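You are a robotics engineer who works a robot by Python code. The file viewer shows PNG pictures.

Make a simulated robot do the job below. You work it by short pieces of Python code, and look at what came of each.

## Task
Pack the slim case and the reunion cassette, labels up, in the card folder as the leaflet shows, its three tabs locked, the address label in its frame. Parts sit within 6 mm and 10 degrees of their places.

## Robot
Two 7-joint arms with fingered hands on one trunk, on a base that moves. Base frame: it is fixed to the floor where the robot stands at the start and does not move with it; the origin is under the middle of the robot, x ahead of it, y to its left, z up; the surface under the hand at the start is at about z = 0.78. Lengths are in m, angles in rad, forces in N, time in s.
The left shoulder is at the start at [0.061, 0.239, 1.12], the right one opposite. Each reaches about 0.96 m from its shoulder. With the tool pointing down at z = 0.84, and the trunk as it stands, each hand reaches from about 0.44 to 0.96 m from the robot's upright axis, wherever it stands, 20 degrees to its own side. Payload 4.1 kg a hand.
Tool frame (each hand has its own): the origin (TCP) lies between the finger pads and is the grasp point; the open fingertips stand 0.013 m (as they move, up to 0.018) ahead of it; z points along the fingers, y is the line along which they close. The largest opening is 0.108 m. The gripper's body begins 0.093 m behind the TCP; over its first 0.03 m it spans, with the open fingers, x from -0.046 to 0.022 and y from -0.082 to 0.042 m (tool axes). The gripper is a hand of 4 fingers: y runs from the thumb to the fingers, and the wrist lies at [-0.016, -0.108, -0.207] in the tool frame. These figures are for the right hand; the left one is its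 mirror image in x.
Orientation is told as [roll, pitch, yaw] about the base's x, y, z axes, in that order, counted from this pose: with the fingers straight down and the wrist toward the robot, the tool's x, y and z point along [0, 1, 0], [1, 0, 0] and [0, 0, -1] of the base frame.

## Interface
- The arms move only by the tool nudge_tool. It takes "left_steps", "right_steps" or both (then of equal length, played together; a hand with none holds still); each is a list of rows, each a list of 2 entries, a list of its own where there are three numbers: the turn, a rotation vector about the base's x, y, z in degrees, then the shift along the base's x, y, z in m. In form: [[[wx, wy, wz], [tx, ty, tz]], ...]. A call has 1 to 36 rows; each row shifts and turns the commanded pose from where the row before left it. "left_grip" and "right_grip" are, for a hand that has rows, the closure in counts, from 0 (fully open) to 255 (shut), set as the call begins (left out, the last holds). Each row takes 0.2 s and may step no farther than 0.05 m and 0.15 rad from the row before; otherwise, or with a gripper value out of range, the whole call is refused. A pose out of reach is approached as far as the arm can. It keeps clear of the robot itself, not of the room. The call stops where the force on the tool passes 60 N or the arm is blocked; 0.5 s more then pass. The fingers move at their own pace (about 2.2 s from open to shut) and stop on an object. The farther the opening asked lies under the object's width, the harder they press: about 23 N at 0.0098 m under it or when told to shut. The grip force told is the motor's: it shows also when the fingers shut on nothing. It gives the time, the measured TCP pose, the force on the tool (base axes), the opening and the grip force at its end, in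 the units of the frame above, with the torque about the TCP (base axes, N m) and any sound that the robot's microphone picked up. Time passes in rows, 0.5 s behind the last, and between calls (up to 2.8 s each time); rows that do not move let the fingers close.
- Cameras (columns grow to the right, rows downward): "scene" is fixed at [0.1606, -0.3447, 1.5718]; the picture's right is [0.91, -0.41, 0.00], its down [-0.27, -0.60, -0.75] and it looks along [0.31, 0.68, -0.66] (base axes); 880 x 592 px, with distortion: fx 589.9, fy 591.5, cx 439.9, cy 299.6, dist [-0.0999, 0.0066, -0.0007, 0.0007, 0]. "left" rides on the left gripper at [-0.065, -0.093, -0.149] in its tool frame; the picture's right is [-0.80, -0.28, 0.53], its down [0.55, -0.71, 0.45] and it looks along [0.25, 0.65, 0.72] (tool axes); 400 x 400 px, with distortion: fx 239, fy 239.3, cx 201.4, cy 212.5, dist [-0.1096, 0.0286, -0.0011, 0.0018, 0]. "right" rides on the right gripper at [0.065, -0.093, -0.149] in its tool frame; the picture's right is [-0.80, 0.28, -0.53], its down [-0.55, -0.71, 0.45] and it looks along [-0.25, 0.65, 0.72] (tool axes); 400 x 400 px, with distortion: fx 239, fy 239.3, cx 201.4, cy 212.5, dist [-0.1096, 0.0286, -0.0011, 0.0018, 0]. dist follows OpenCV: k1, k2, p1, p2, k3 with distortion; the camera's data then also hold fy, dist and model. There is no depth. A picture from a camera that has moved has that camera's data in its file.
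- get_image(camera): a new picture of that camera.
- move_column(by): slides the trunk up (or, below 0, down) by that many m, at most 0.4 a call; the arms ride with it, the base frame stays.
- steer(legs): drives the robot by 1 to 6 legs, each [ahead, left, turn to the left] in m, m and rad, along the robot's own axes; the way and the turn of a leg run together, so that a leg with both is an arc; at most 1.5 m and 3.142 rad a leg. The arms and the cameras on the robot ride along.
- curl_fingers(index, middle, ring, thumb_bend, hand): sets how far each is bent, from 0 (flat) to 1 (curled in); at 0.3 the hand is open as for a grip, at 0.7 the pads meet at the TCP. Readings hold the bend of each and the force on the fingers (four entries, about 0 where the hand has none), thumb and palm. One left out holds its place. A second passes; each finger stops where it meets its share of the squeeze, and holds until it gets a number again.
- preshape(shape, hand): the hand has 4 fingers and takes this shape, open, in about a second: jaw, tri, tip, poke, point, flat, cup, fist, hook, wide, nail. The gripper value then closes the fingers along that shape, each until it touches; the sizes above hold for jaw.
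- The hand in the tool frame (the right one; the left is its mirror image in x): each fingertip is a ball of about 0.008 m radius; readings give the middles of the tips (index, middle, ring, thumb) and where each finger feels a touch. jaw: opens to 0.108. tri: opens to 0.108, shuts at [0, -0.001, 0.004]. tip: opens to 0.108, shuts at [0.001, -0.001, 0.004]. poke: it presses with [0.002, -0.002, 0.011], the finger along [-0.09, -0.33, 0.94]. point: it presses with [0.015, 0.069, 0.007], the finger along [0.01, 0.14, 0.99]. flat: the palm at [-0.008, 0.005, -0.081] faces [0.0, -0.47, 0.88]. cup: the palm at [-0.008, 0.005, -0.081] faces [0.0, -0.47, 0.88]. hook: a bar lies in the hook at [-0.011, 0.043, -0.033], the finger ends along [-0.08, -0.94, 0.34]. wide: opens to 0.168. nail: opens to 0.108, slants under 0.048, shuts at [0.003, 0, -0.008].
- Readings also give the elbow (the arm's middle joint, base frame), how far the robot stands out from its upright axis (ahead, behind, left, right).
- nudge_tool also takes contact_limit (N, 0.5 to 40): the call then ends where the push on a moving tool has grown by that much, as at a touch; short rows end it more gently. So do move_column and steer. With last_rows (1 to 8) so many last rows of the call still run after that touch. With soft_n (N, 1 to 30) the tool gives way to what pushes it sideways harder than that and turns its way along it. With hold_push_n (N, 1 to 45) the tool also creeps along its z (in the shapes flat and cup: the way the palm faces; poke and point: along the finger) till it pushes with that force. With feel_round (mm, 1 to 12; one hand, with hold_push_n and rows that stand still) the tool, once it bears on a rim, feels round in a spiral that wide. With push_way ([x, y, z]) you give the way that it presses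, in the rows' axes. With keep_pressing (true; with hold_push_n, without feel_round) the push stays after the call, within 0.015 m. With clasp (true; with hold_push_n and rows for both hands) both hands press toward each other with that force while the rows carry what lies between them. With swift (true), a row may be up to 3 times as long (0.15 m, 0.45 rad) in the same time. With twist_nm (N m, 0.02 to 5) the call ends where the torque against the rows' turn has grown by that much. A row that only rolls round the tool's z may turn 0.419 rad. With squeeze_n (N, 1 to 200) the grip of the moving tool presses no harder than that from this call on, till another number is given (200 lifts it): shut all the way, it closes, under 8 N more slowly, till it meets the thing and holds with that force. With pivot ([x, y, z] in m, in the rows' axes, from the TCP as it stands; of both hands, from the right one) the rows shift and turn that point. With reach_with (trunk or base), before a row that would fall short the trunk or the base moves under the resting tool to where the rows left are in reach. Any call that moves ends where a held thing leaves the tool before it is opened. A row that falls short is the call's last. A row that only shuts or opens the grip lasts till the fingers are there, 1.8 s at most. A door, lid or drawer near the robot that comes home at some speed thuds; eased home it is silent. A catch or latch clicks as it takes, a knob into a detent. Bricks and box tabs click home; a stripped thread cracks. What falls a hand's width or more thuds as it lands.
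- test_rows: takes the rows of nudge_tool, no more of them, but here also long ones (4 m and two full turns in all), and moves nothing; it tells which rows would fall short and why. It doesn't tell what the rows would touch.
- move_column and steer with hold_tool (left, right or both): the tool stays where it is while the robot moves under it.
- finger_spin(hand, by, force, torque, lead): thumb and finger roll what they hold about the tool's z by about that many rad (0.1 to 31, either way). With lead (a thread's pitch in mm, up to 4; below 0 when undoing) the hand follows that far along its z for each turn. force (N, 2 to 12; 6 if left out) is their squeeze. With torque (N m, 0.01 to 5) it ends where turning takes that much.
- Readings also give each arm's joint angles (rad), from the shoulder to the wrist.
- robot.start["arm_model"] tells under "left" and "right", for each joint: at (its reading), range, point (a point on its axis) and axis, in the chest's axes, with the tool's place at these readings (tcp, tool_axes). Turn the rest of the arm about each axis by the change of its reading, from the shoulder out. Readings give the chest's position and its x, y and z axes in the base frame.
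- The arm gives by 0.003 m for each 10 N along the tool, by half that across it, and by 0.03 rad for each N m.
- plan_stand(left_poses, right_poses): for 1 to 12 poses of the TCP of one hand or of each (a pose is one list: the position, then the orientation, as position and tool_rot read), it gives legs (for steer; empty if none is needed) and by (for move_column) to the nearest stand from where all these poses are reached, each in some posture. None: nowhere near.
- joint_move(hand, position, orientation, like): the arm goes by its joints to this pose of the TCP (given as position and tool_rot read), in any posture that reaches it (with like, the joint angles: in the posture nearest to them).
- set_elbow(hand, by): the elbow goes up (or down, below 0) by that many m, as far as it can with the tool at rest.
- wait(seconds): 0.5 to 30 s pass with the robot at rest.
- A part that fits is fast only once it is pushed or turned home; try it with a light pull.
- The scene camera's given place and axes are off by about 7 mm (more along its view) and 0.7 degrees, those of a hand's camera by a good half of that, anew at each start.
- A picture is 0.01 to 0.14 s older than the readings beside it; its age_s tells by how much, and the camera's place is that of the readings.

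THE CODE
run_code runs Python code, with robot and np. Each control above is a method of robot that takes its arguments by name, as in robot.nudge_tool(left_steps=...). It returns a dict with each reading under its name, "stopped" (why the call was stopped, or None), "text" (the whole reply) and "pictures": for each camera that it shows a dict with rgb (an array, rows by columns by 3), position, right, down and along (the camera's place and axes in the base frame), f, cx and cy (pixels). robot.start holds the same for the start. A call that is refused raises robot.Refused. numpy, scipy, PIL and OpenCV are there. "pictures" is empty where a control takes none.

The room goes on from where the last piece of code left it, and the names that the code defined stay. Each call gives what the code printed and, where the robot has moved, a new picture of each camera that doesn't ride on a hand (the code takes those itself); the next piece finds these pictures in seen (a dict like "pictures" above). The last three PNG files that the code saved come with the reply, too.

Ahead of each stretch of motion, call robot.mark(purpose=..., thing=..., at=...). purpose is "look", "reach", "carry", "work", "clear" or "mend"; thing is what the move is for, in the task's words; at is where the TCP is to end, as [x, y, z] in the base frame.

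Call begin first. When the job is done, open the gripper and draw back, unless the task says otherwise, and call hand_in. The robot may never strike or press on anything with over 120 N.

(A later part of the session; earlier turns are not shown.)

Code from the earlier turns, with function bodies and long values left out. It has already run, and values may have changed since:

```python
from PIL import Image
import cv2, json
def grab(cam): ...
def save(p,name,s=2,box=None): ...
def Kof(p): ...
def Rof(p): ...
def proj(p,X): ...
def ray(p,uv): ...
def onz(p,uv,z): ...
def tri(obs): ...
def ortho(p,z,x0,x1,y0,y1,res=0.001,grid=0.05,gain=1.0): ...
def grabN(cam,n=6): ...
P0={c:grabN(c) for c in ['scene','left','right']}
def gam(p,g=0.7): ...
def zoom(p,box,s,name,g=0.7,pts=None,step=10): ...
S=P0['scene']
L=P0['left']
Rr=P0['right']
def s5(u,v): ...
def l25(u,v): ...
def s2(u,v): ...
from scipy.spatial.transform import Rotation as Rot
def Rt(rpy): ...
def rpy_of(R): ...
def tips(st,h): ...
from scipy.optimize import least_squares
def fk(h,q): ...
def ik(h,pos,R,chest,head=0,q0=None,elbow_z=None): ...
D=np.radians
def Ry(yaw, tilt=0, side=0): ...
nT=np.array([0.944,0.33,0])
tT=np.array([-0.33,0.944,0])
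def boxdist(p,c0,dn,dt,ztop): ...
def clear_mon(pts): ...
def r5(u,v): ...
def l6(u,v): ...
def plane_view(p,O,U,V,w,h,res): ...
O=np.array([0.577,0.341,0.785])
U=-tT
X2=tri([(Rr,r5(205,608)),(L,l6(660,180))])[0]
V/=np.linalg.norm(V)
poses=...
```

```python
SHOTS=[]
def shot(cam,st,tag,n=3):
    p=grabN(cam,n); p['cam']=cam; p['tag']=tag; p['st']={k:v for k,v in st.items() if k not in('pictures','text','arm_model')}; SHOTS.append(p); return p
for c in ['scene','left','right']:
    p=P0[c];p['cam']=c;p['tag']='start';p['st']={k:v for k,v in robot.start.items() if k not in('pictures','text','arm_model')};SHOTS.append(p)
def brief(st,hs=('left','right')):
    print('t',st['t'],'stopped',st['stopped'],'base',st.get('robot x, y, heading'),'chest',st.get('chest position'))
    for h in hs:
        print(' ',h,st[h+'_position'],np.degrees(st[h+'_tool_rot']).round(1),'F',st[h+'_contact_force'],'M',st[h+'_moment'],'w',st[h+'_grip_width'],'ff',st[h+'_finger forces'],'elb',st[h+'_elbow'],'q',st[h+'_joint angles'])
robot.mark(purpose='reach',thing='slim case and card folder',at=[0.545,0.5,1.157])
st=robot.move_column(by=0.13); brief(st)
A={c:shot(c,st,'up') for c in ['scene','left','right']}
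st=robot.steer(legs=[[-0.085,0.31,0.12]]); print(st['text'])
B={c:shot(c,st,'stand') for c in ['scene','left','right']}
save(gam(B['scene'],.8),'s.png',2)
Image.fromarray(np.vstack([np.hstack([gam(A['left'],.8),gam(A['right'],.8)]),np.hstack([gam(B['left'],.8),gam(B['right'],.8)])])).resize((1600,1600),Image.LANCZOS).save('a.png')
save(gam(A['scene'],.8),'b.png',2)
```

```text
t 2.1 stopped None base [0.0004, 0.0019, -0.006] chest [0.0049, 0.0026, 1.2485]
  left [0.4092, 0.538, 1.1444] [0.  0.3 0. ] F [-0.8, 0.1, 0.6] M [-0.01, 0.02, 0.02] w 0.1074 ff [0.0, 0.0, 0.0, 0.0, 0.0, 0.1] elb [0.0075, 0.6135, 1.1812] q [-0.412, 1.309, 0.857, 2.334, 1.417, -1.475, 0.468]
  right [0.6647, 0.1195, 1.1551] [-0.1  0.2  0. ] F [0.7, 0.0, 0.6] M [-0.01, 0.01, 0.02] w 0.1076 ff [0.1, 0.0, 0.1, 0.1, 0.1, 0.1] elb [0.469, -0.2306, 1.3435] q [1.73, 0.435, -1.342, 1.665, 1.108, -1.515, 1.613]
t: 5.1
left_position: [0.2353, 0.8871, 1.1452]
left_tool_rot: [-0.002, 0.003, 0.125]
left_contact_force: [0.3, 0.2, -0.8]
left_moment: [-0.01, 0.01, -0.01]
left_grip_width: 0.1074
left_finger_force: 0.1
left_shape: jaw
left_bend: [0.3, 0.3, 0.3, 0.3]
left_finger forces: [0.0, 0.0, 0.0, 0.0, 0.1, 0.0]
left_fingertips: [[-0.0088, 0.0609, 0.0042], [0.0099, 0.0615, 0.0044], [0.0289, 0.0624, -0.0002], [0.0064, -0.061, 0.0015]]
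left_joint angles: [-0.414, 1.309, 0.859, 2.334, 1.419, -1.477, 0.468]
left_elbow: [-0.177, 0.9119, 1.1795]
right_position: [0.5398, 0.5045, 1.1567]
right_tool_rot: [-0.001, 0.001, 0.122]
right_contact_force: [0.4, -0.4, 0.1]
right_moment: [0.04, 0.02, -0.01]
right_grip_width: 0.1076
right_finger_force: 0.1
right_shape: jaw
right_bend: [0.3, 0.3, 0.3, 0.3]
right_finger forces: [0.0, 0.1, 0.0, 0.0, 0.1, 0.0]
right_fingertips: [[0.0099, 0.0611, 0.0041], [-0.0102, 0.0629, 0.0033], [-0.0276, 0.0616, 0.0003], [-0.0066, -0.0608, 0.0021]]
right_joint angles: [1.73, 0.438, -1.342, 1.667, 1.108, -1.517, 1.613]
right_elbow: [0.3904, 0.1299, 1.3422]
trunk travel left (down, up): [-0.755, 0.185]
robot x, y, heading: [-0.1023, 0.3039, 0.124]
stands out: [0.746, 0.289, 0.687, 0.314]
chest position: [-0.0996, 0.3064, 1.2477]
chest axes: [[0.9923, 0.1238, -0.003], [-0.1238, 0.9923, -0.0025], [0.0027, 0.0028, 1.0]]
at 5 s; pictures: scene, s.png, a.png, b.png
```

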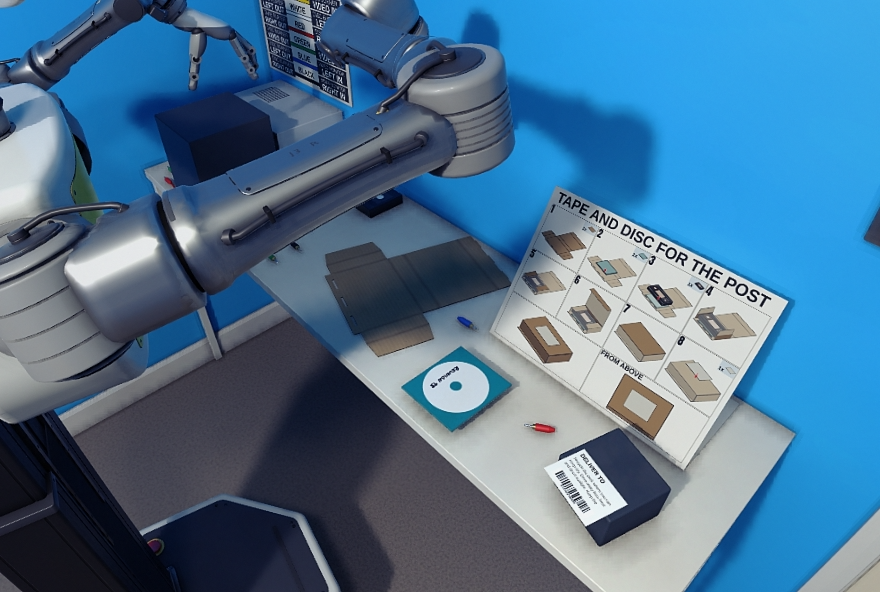

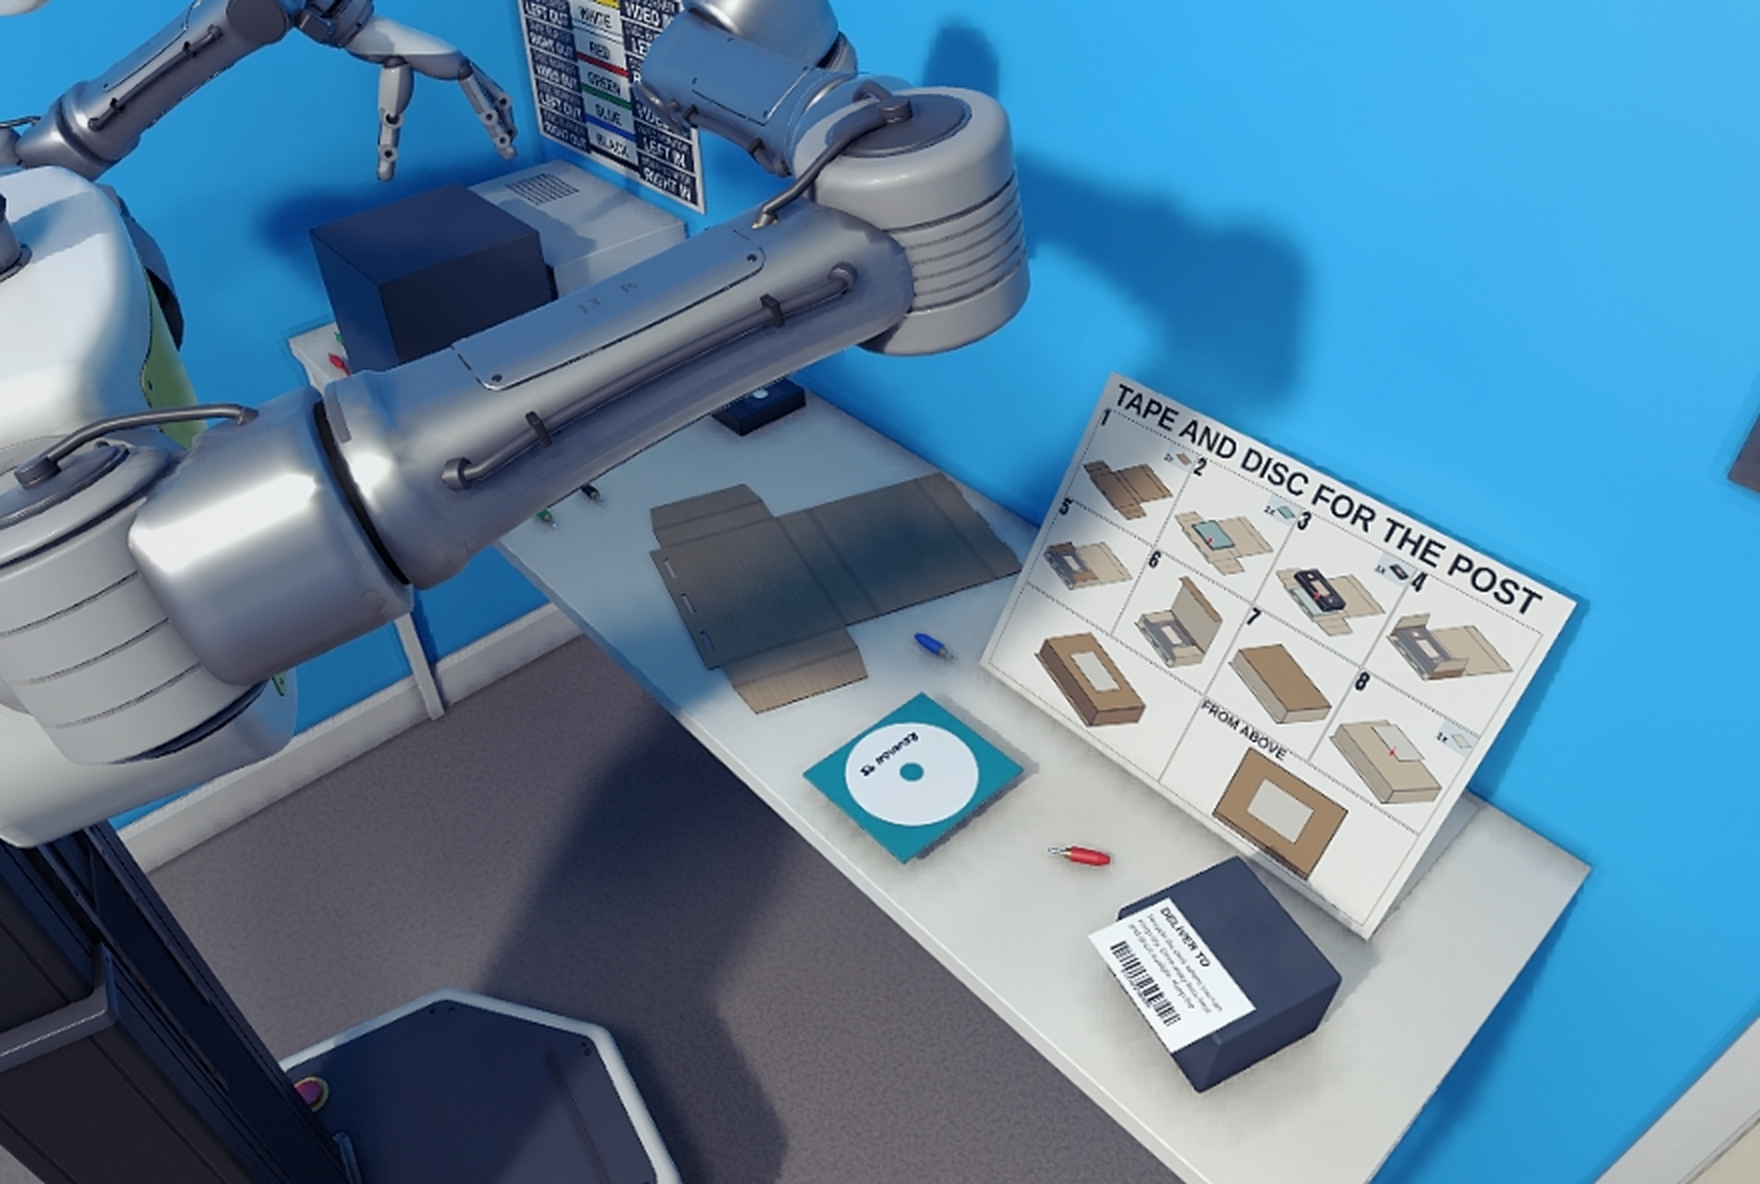

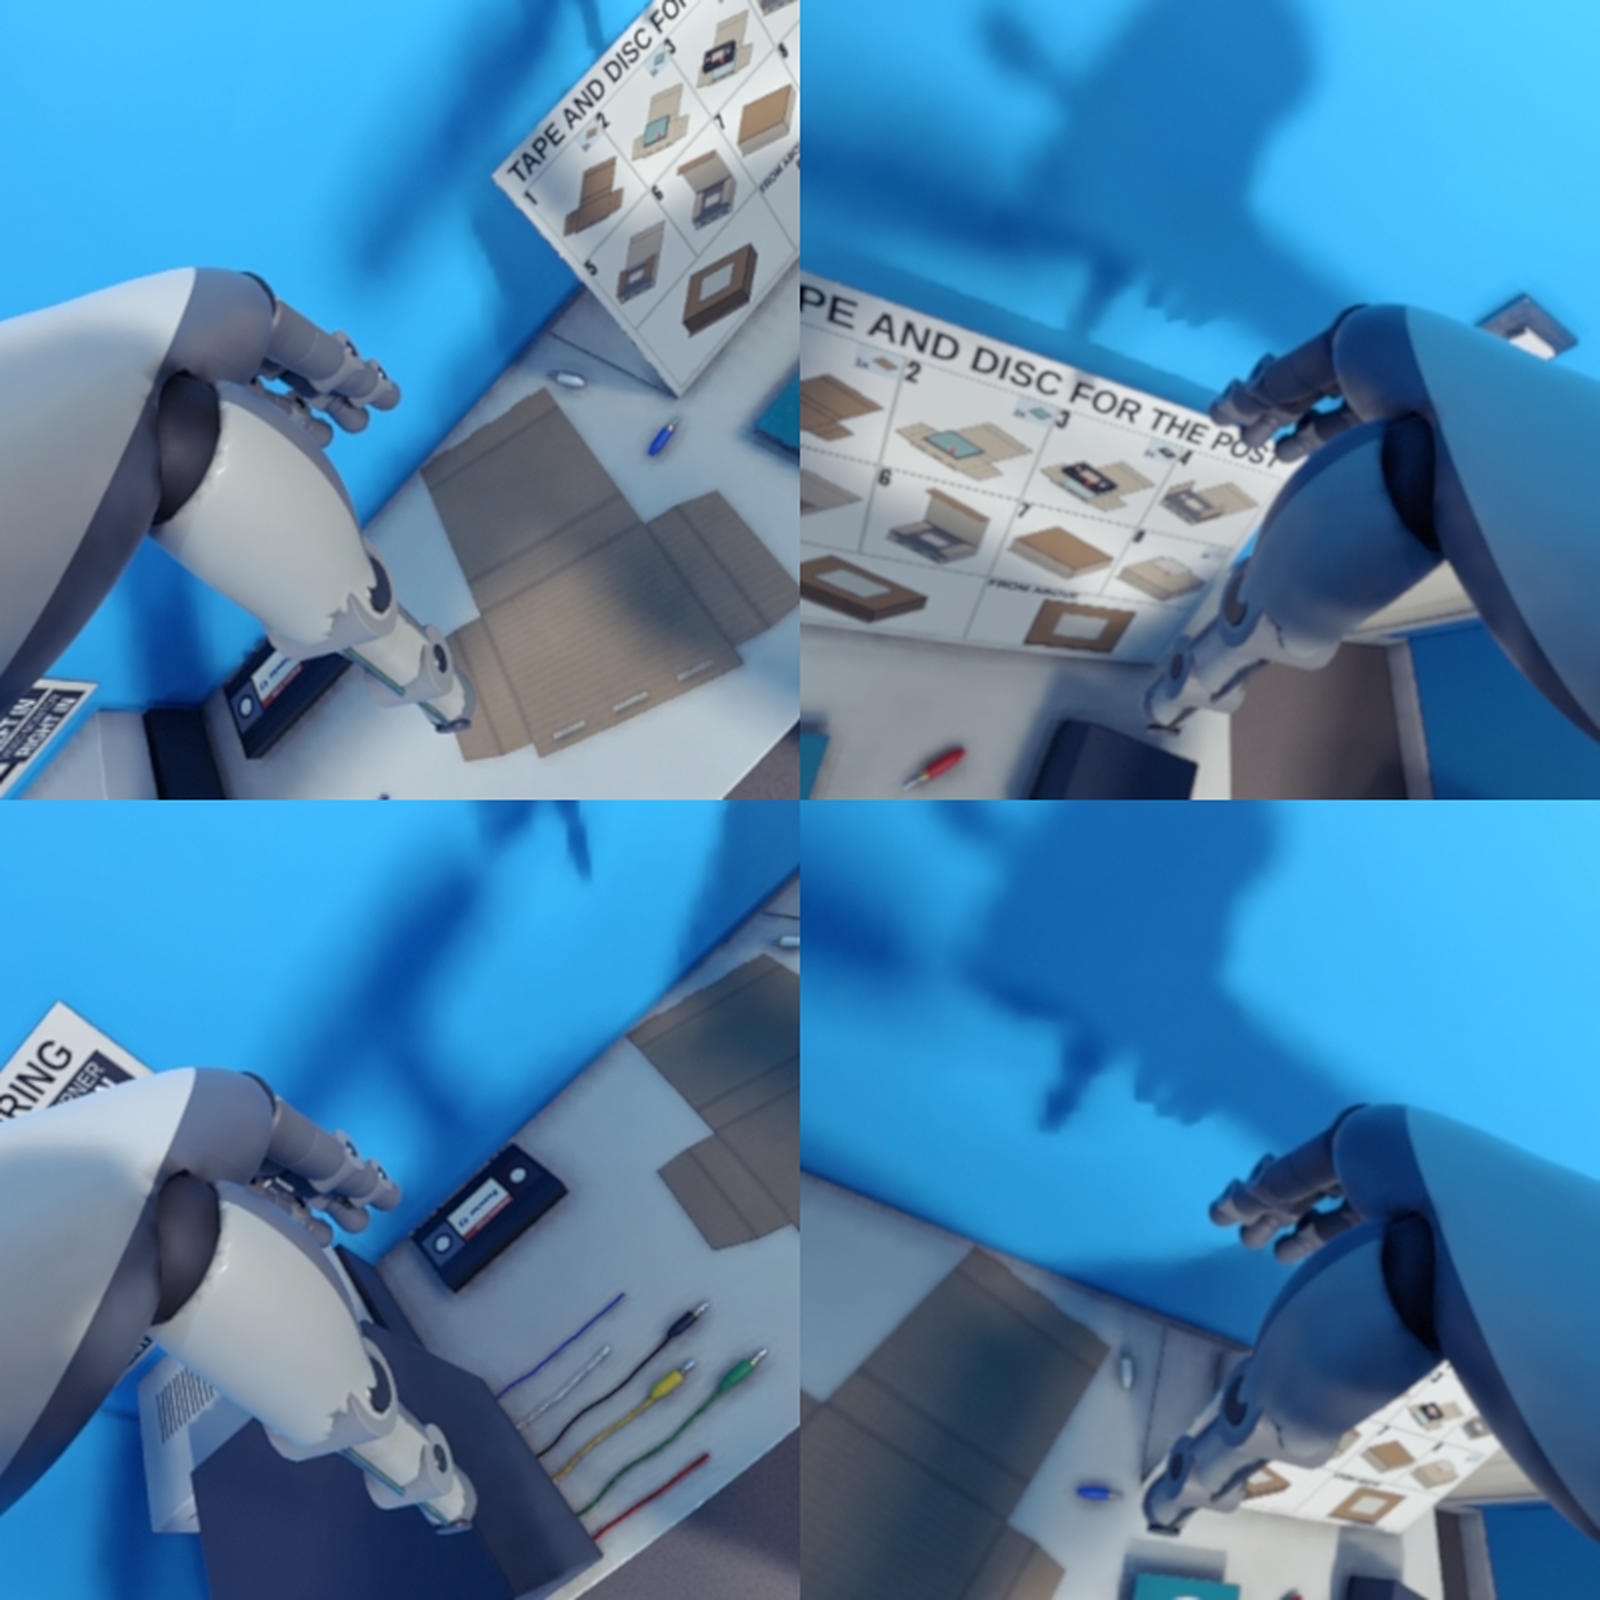

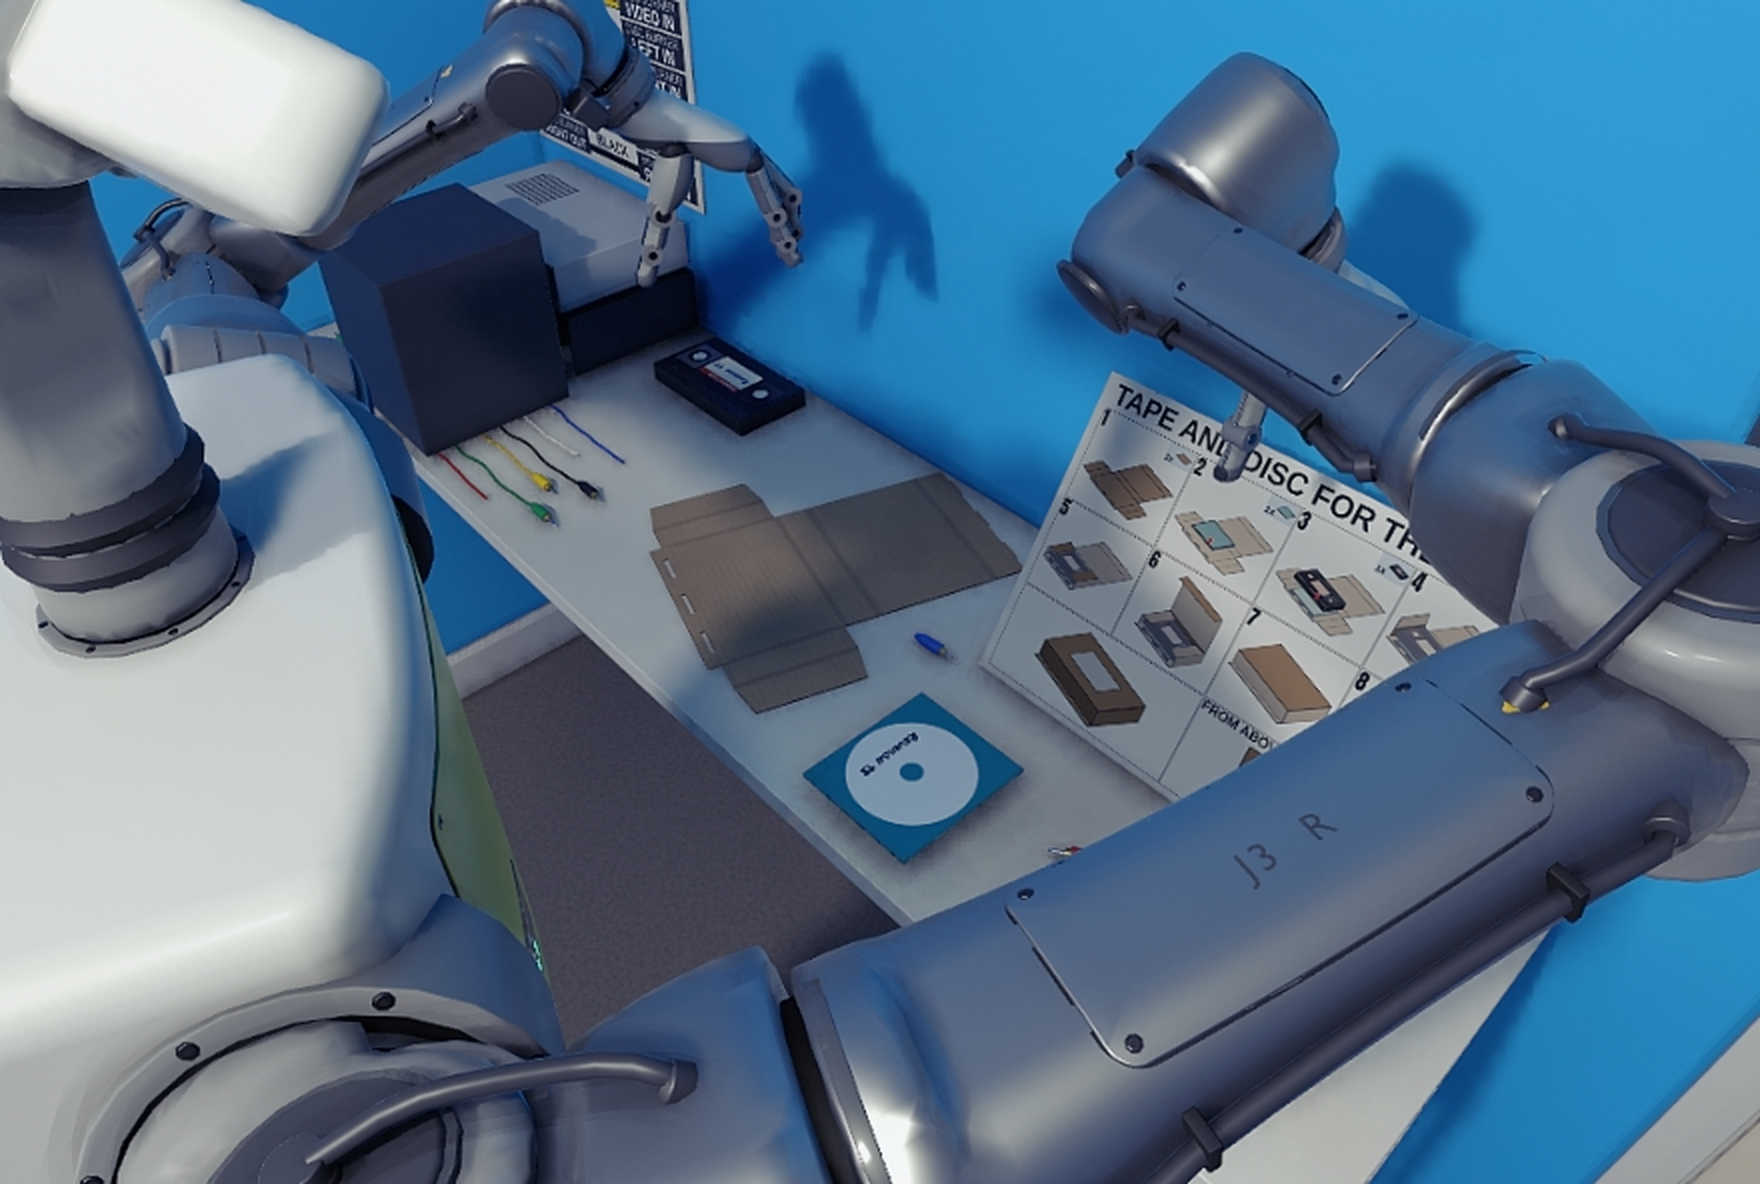

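```python
CAL={c:np.zeros(6) for c in ['scene','left','right']}   # rotvec and shift in camera axes
def cal(p,C=None):
    c=(C or CAL)[p['cam']]; R=Rof(p); q=dict(p)
    R2=Rot.from_rotvec(c[:3]).as_matrix()@R
    q['position']=p['position']+R.T@c[3:]; q['right'],q['down'],q['along']=R2
    return q
def t2(u,v,ox=0,oy=0): return ((u-ox)/2-.5,(v-oy)/2-.5)
Sc=B['scene']
OBS=[]  # (shot,name,uv)
def add(p,d,f):
    for k,v in d.items(): OBS.append((p,k,np.array(f(*v),float)))
add(Sc,dict(lidR=(1055,323),lidL=(853,80),backR=(613,465),backL=(440,193),fRb=(668,592),fRf=(392,684),frR=(275,574),frL=(125,282),fLf=(126,174),fLb=(358,110),caseBL=(804,630),caseBR=(1059,824),caseFL=(508,835)),s5)
add(Sc,dict(leafLL=(980,666),leafTL=(1112,373)),s2)
def l5(u,v): return (160+u/5-.5,140+v/5-.5)
add(P0['left'],dict(lidR=(465,116),backR=(755,490),fRb=(980,379),frR=(1074,931),frL=(412,1236),fLf=(183,1239),backL=(250,785),caseBL=(1097,170),leafLL=(862,116)),l5)
add(P0['left'],dict(leafTL=(50,97)),l6)
add(A['left'],dict(lidR=(548,390),backR=(646,523),fRb=(717,491),frR=(742,663),frL=(541,757),fLf=(465,761),lidL=(421,469),caseBL=(753,428),leafLL=(681,396),leafTL=(492,177)),t2)
add(B['left'],dict(lidR=(765,954),lidL=(625,1036),backL=(713,1133),fLb=(658,1170),fLf=(715,1249)),lambda u,v:t2(u,v,0,800))
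add(B['right'],dict(lidL=(976,1245),lidR=(1110,1348),backL=(817,1400),backR=(1010,1522),fRb=(1065,1568),caseBL=(1134,1576),caseBR=(1240,1582)),lambda u,v:t2(u,v,800,800))
add(Sc,dict(c67=(1203,694),c56=(1113,638),bot=(1158,782)),s2)
add(P0['right'],dict(c67=(563,1040),c56=(131,945),x2356=(205,608),bot=(475,1250)),r5)
add(P0['left'],dict(c67=(1075,203),c56=(850,440),x2356=(660,180)),l6)
# fingertip ball centres seen by the hand cameras
FIX=[]
tl=tips(robot.start,'left');tr=tips(robot.start,'right')
for X,uv in zip(tl[:3],[(170+0,0)]*3): pass
def z8(b,u,v): return (b[0]+u/8-.5,b[1]+v/8-.5)
for X,uv in zip(tl[:3],[(508,388),(381,478),(238,540)]): FIX.append((P0['left'],X,np.array(z8((130,150),*uv))))
for X,uv in zip(tr[:3],[(893-720,368),(1017-720,452),(1153-720,515)]): FIX.append((P0['right'],X,np.array(z8((190,160),*uv))))
FIX.append((P0['scene'],tl[3],np.array((310+215/10-.5,120+855/10-.5))))
FIX.append((P0['scene'],tl[0],np.array((310+888/10-.5,120+760/10-.5))))
FLAT=['lidR','lidL','backR','backL','fRb','fRf','frR','frL','fLf','fLb']
def BA(verbose=True):
    names=sorted({k for _,k,_ in OBS})
    X0={}
    for k in names:
        o=[(cal(p),uv) for p,n,uv in OBS if n==k]
        X0[k]=tri(o)[0] if len(o)>1 else onz(o[0][0],o[0][1],0.81 if 'case' in k else 0.785)[0]
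    cams=['scene','left','right']
    def un(x):
        C={c:x[6*i:6*i+6] for i,c in enumerate(cams)}
        return C,x[18],x[19],{k:x[20+3*i:23+3*i] for i,k in enumerate(names)}
    def f(x):
        C,zf,zc,X=un(x);r=[];cc={}
        for p,k,uv in OBS:
            if id(p) not in cc: cc[id(p)]=cal(p,C)
            r+=list((proj(cc[id(p)],X[k])[0]-uv)/0.7)
        for p,Xf,uv in FIX: r+=list((proj(cal(p,C),Xf)[0]-uv)/1.2)
        r+=list(C['scene']/np.array([.008,.008,.008,.005,.005,.008]))
        for c in cams[1:]: r+=list(C[c]/np.array([.006,.006,.006,.003,.003,.004]))
        for k in names:
            if k in FLAT: r.append((X[k][2]-zf)/0.0005)
            if k.startswith('case'): r.append((X[k][2]-zc)/0.0005)
        return np.array(r)
    x0=np.concatenate([CAL[c] for c in cams]+[[0.785,0.81]]+[X0[k] for k in names])
    s=least_squares(f,x0,loss='soft_l1',x_scale=0.01)
    C,zf,zc,X=un(s.x)
    for c in cams: CAL[c]=C[c].copy()
    if verbose:
        for c in cams: print(c,np.degrees(C[c][:3]).round(2),(C[c][3:]*1000).round(1))
        print('zf',zf,'zc',zc)
        for k in names: print(k,X[k].round(4),[(p['cam'][0]+p['tag'],(proj(cal(p),X[k])[0]-uv).round(1).tolist()) for p,n,uv in OBS if n==k])
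        print([(proj(cal(p),Xf)[0]-uv).round(1).tolist() for p,Xf,uv in FIX])
    return X
XB=BA()
```

```text
scene [-0.01  0.05  0.16] [-2.1 -1.2 -5.8]
left [ 0.24 -0.24  0.11] [-0.8  4.   9.8]
right [ 0.36 -0.16  0.2 ] [-1.4 -5.5  2.1]
zf 0.7846801174526848 zc 0.8067541691987417
backL [0.4774 0.6493 0.7846] [('sstand', [-0.6, -0.3]), ('lstart', [-1.1, 0.3]), ('lstand', [0.1, -0.1]), ('rstand', [2.6, 0.3])]
backR [0.4788 0.4517 0.7847] [('sstand', [0.1, 0.4]), ('lstart', [-0.2, -0.2]), ('lup', [0.0, -0.5]), ('rstand', [-1.4, 0.3])]
bot [0.6438 0.15   0.7951] [('sstand', [0.5, -0.0]), ('rstart', [-0.3, 0.2])]
c56 [0.6528 0.2583 0.87  ] [('sstand', [-0.7, -0.7]), ('rstart', [0.5, -0.3]), ('lstart', [0.7, 0.5])]
c67 [0.6841 0.165  0.8695] [('sstand', [0.1, 1.1]), ('rstart', [-0.6, -0.1]), ('lstart', [-0.2, -0.7])]
caseBL [0.4971 0.3213 0.8068] [('sstand', [-1.1, 0.1]), ('lstart', [-0.3, 0.9]), ('lup', [1.3, -0.6]), ('rstand', [0.8, -1.5])]
caseBR [0.5392 0.2026 0.8067] [('sstand', [0.2, -0.2]), ('rstand', [-0.1, 0.3])]
caseFL [0.3655 0.2746 0.8068] [('sstand', [-0.0, -0.0])]
fLb [0.4658 0.7205 0.7848] [('sstand', [0.3, 0.2]), ('lstand', [-0.0, 0.4])]
fLf [0.3547 0.7187 0.7847] [('sstand', [0.0, -0.1]), ('lstart', [0.1, 0.1]), ('lup', [0.3, -0.1]), ('lstand', [-0.4, 0.0])]
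fRb [0.4713 0.3799 0.7846] [('sstand', [0.2, -0.4]), ('lstart', [-0.3, 0.4]), ('lup', [0.3, -0.5]), ('rstand', [0.1, 0.4])]
fRf [0.3588 0.3768 0.7847] [('sstand', [-0.0, -0.0])]
frL [0.3336 0.6446 0.7847] [('sstand', [0.1, -0.1]), ('lstart', [-0.1, -0.1]), ('lup', [0.3, 0.2])]
frR [0.3364 0.4502 0.7846] [('sstand', [-0.6, -0.3]), ('lstart', [-0.5, -0.2]), ('lup', [1.4, -0.1])]
leafLL [0.5743 0.3472 0.7859] [('sstand', [0.1, 0.0]), ('lstart', [0.1, -0.3]), ('lup', [-0.1, 0.6])]
leafTL [0.7152 0.3968 1.0462] [('sstand', [-0.0, -0.7]), ('lstart', [0.1, 0.8]), ('lup', [0.4, -0.8])]
lidL [0.683  0.65   0.7846] [('sstand', [-0.0, 0.1]), ('lup', [-0.4, 0.1]), ('lstand', [0.5, -0.4]), ('rstand', [-0.2, -0.2])]
lidR [0.6823 0.4567 0.7848] [('sstand', [0.3, 0.4]), ('lstart', [0.4, 0.6]), ('lup', [-1.0, -1.0]), ('lstand', [-0.1, 0.6]), ('rstand', [-0.0, 0.3])]
x2356 [0.6941 0.2733 0.9453] [('rstart', [0.0, 0.0]), ('lstart', [-0.0, -0.0])]
[[0.3, -0.0], [-0.0, -0.1], [-1.1, 0.4], [-0.9, -0.6], [1.2, -1.0], [-0.4, 0.7], [0.2, 1.1], [0.1, 1.2]]
at 5 s; pictures: none, as the robot has not moved
```

```python
from scipy.spatial.transform import Slerp
from scipy.interpolate import PchipInterpolator
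def pose(h,s=None):
    s=s or st
    return np.array(s[h+'_position']),Rt(s[h+'_tool_rot'])
def curve(p0,Ra,wps,v=0.04,w=0.13,n=None,ease=True):
    """rows through waypoints [(pos,R)], smooth"""
    Ps=[np.array(p0,float)]+[np.array(p,float) for p,_ in wps]; Rs=[Ra]
    for _,R in wps: Rs.append(Rs[-1] if R is None else R)
    T=[0]
    for i in range(1,len(Ps)):
        T.append(T[-1]+max(np.linalg.norm(Ps[i]-Ps[i-1])/v,np.linalg.norm(Rot.from_matrix(Rs[i]@Rs[i-1].T).as_rotvec())/w,1e-3))
    fp=PchipInterpolator(T,np.array(Ps)); fr=Slerp(T,Rot.from_matrix(np.array(Rs)))
    m=n or max(1,int(np.ceil(T[-1]*(1.15 if ease else 1))))
    while True:
        wgt=np.ones(m)
        if ease and m>=4: wgt[0]=.55;wgt[-1]=.4;wgt[-2]=.8
        s=np.r_[0,np.cumsum(wgt)]/wgt.sum()*T[-1]; s[-1]=T[-1]
        pp=fp(s); rr=fr(s)
        rows=[[np.degrees((rr[i+1]*rr[i].inv()).as_rotvec()).tolist(),(pp[i+1]-pp[i]).tolist()] for i in range(m)]
        if n or all(np.linalg.norm(r[0])<8.5 and np.linalg.norm(r[1])<0.049 for r in rows): return rows
        m+=1
Z=[[0,0,0],[0,0,0]]
LOG=[]
def nudge(**kw):
    global st
    st=robot.nudge_tool(**kw); LOG.append((kw,{k:v for k,v in st.items() if k!='pictures'}))
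    return st
def plan2(l=None,r=None,**kw):
    a={}
    if l: a['left']=curve(*pose('left'),l,**kw)
    if r: a['right']=curve(*pose('right'),r,**kw)
    n=max(len(x) for x in a.values())
    if l and len(a['left'])<n: a['left']=curve(*pose('left'),l,n=n,**kw)
    if r and len(a['right'])<n: a['right']=curve(*pose('right'),r,n=n,**kw)
    return {h+'_steps':x for h,x in a.items()}
caseC=np.array([0.4524,0.2386,0.807])
pl=plan2(l=[([0.40,0.87,1.09],Ry(15)),([0.47,0.89,0.98],Ry(19))],r=[([0.47,0.30,1.02],Ry(80)),([caseC[0],caseC[1],0.89],Ry(109.5))])
print(len(pl['left_steps']),robot.test_rows(**pl)['text'])
```

```text
16 every row is in reach
left fingertips at the last pose, as now bent (base frame): [[0.529, 0.901, 0.977], [0.523, 0.919, 0.977], [0.518, 0.936, 0.981], [0.408, 0.876, 0.979]]
right fingertips at the last pose, as now bent (base frame): [[0.423, 0.291, 0.887], [0.441, 0.298, 0.887], [0.458, 0.304, 0.891], [0.479, 0.181, 0.889]]
at 5 s; pictures: scene
```

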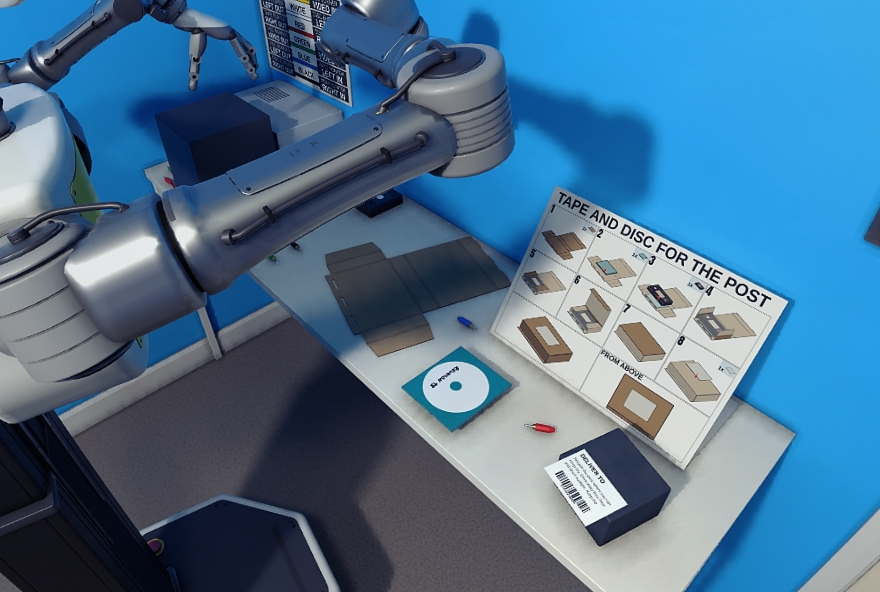

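```python
robot.mark(purpose='reach',thing='slim case',at=[0.452,0.239,0.89])
st=robot.preshape(shape='wide',hand='right'); print(st['right_fingertips'],st['right_bend'],st['right_grip_width'])
st=robot.preshape(shape='wide',hand='left')
pl=plan2(l=[([0.40,0.87,1.09],Ry(15)),([0.47,0.89,0.98],Ry(19))],r=[([0.47,0.30,1.02],Ry(80)),([caseC[0],caseC[1],0.89],Ry(109.5))])
nudge(**pl,left_grip=62,right_grip=32); brief(st)
for h in ['left','right']: print(st[h+'_fingertips'],st[h+'_bend'])
def look(tag,g=.8,s=2):
    global C_
    C_={c:shot(c,st,tag) for c in ['scene','left','right']}
    Image.fromarray(np.hstack([gam(C_['left'],g),gam(C_['right'],g)])).resize((int(800*s),int(400*s)),Image.LANCZOS).save('hands.png')
    return C_
C1=look('hover')
```

```text
[[0.008, 0.0896, -0.0186], [-0.0093, 0.0906, -0.018], [-0.0277, 0.0877, -0.0187], [-0.0102, -0.09, -0.0154]] [0.12, 0.14, 0.14, 0.0] 0.1664
t 11.3 stopped None base [-0.1023, 0.3038, 0.124] chest [-0.0996, 0.3044, 1.2507]
  left [0.4686, 0.8897, 0.9807] [ 0.  -0.1 19. ] F [0.4, -0.1, -0.1] M [0.0, -0.03, 0.02] w 0.1268 ff [0.1, 0.0, 0.0, 0.0, 0.0, 0.0] elb [0.0203, 0.915, 1.1593] q [0.426, 1.283, -0.461, 1.859, 0.866, -1.131, 0.834]
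  right [0.451, 0.2377, 0.8897] [ 1.000e-01 -2.000e-01  1.094e+02] F [0.0, -0.6, 0.0] M [0.0, 0.0, -0.03] w 0.1468 ff [0.1, 0.1, 0.1, 0.0, 0.0, 0.0] elb [0.3272, -0.1389, 1.2093] q [1.131, 1.016, -1.344, 1.934, 1.845, -0.853, -0.859]
[[-0.0082, 0.0703, -0.0019], [0.01, 0.0709, -0.0008], [0.0284, 0.0711, -0.0055], [0.0082, -0.0714, -0.0038]] [0.26, 0.26, 0.25, 0.02]
[[0.009, 0.0811, -0.0088], [-0.0103, 0.0811, -0.0099], [-0.0282, 0.0819, -0.0132], [-0.0105, -0.0823, -0.009]] [0.2, 0.2, 0.18, 0.01]
at 11 s; pictures: scene, hands.png
```

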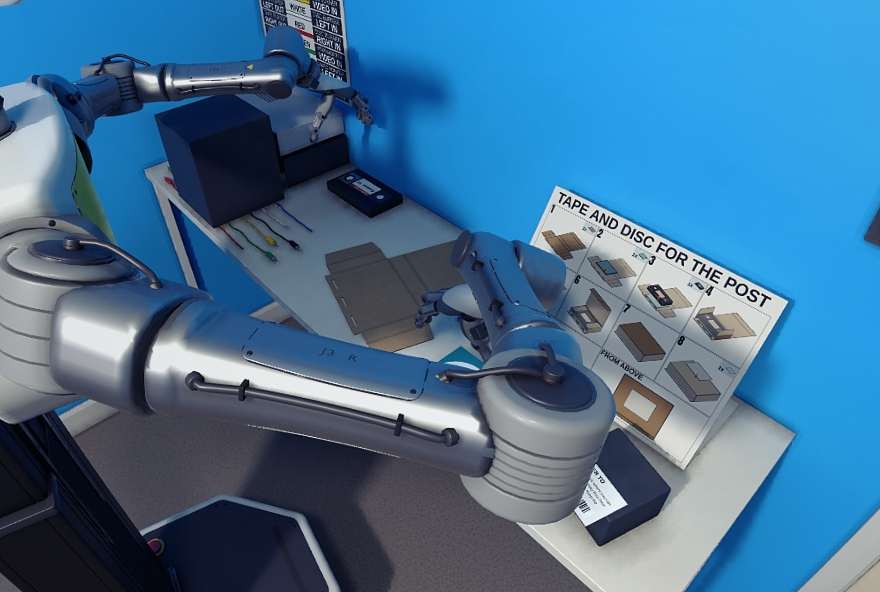

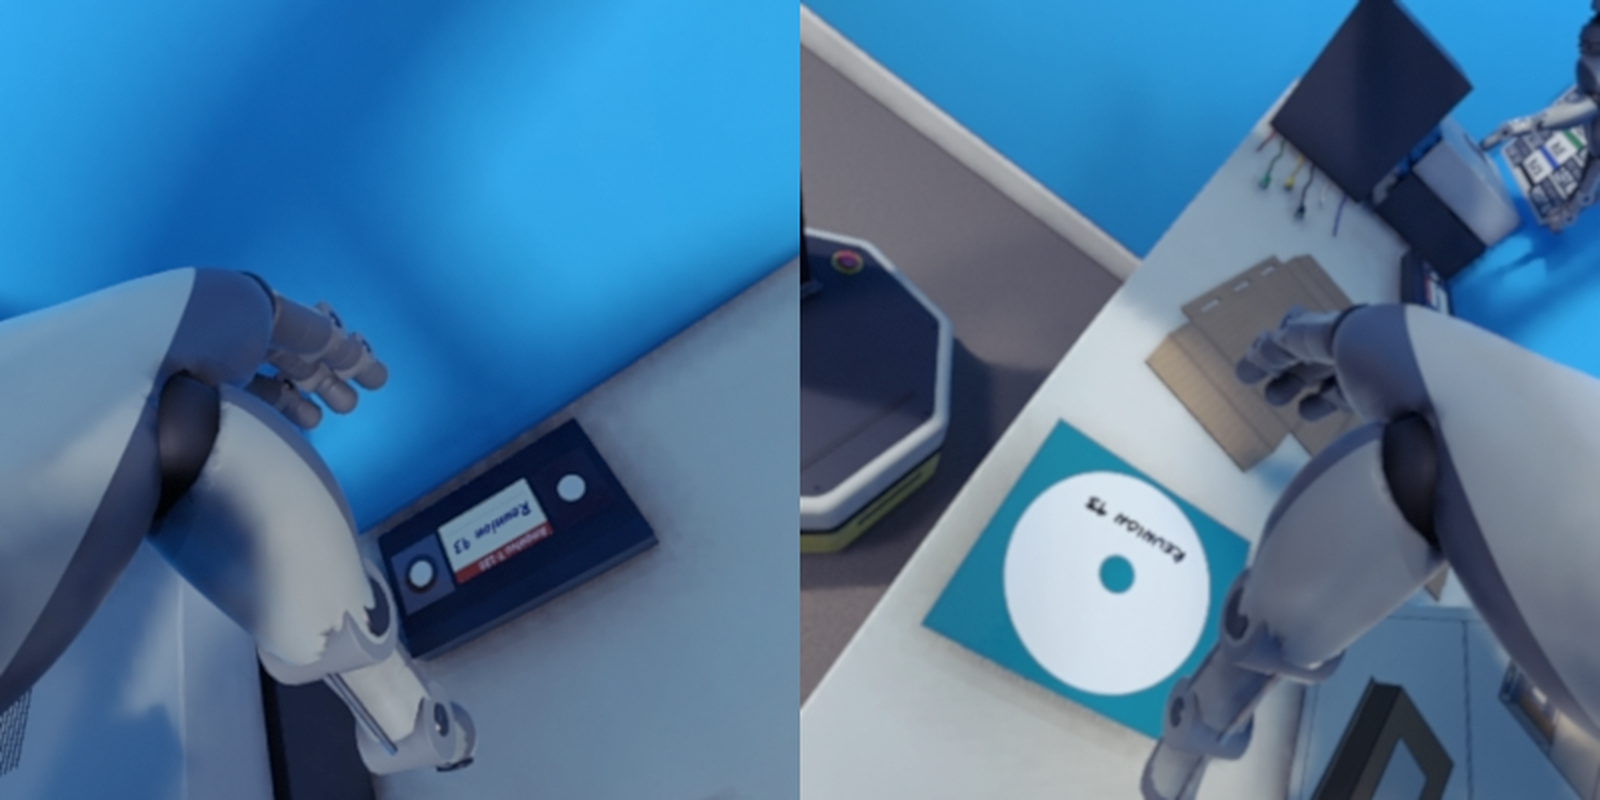

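```python
zoom(C1['right'],(50,110,260,380),5,'a.png',g=.8,pts=proj(cal(C1['right']),np.r_[[XB[k] for k in XB],tips(st,'right')]))
zoom(C1['left'],(160,190,350,345),7,'b.png',g=.55)
zoom(C1['scene'],(315,155,415,225),12,'c.png',g=.55)
```

```text
at 11 s; pictures: a.png, b.png, c.png
```

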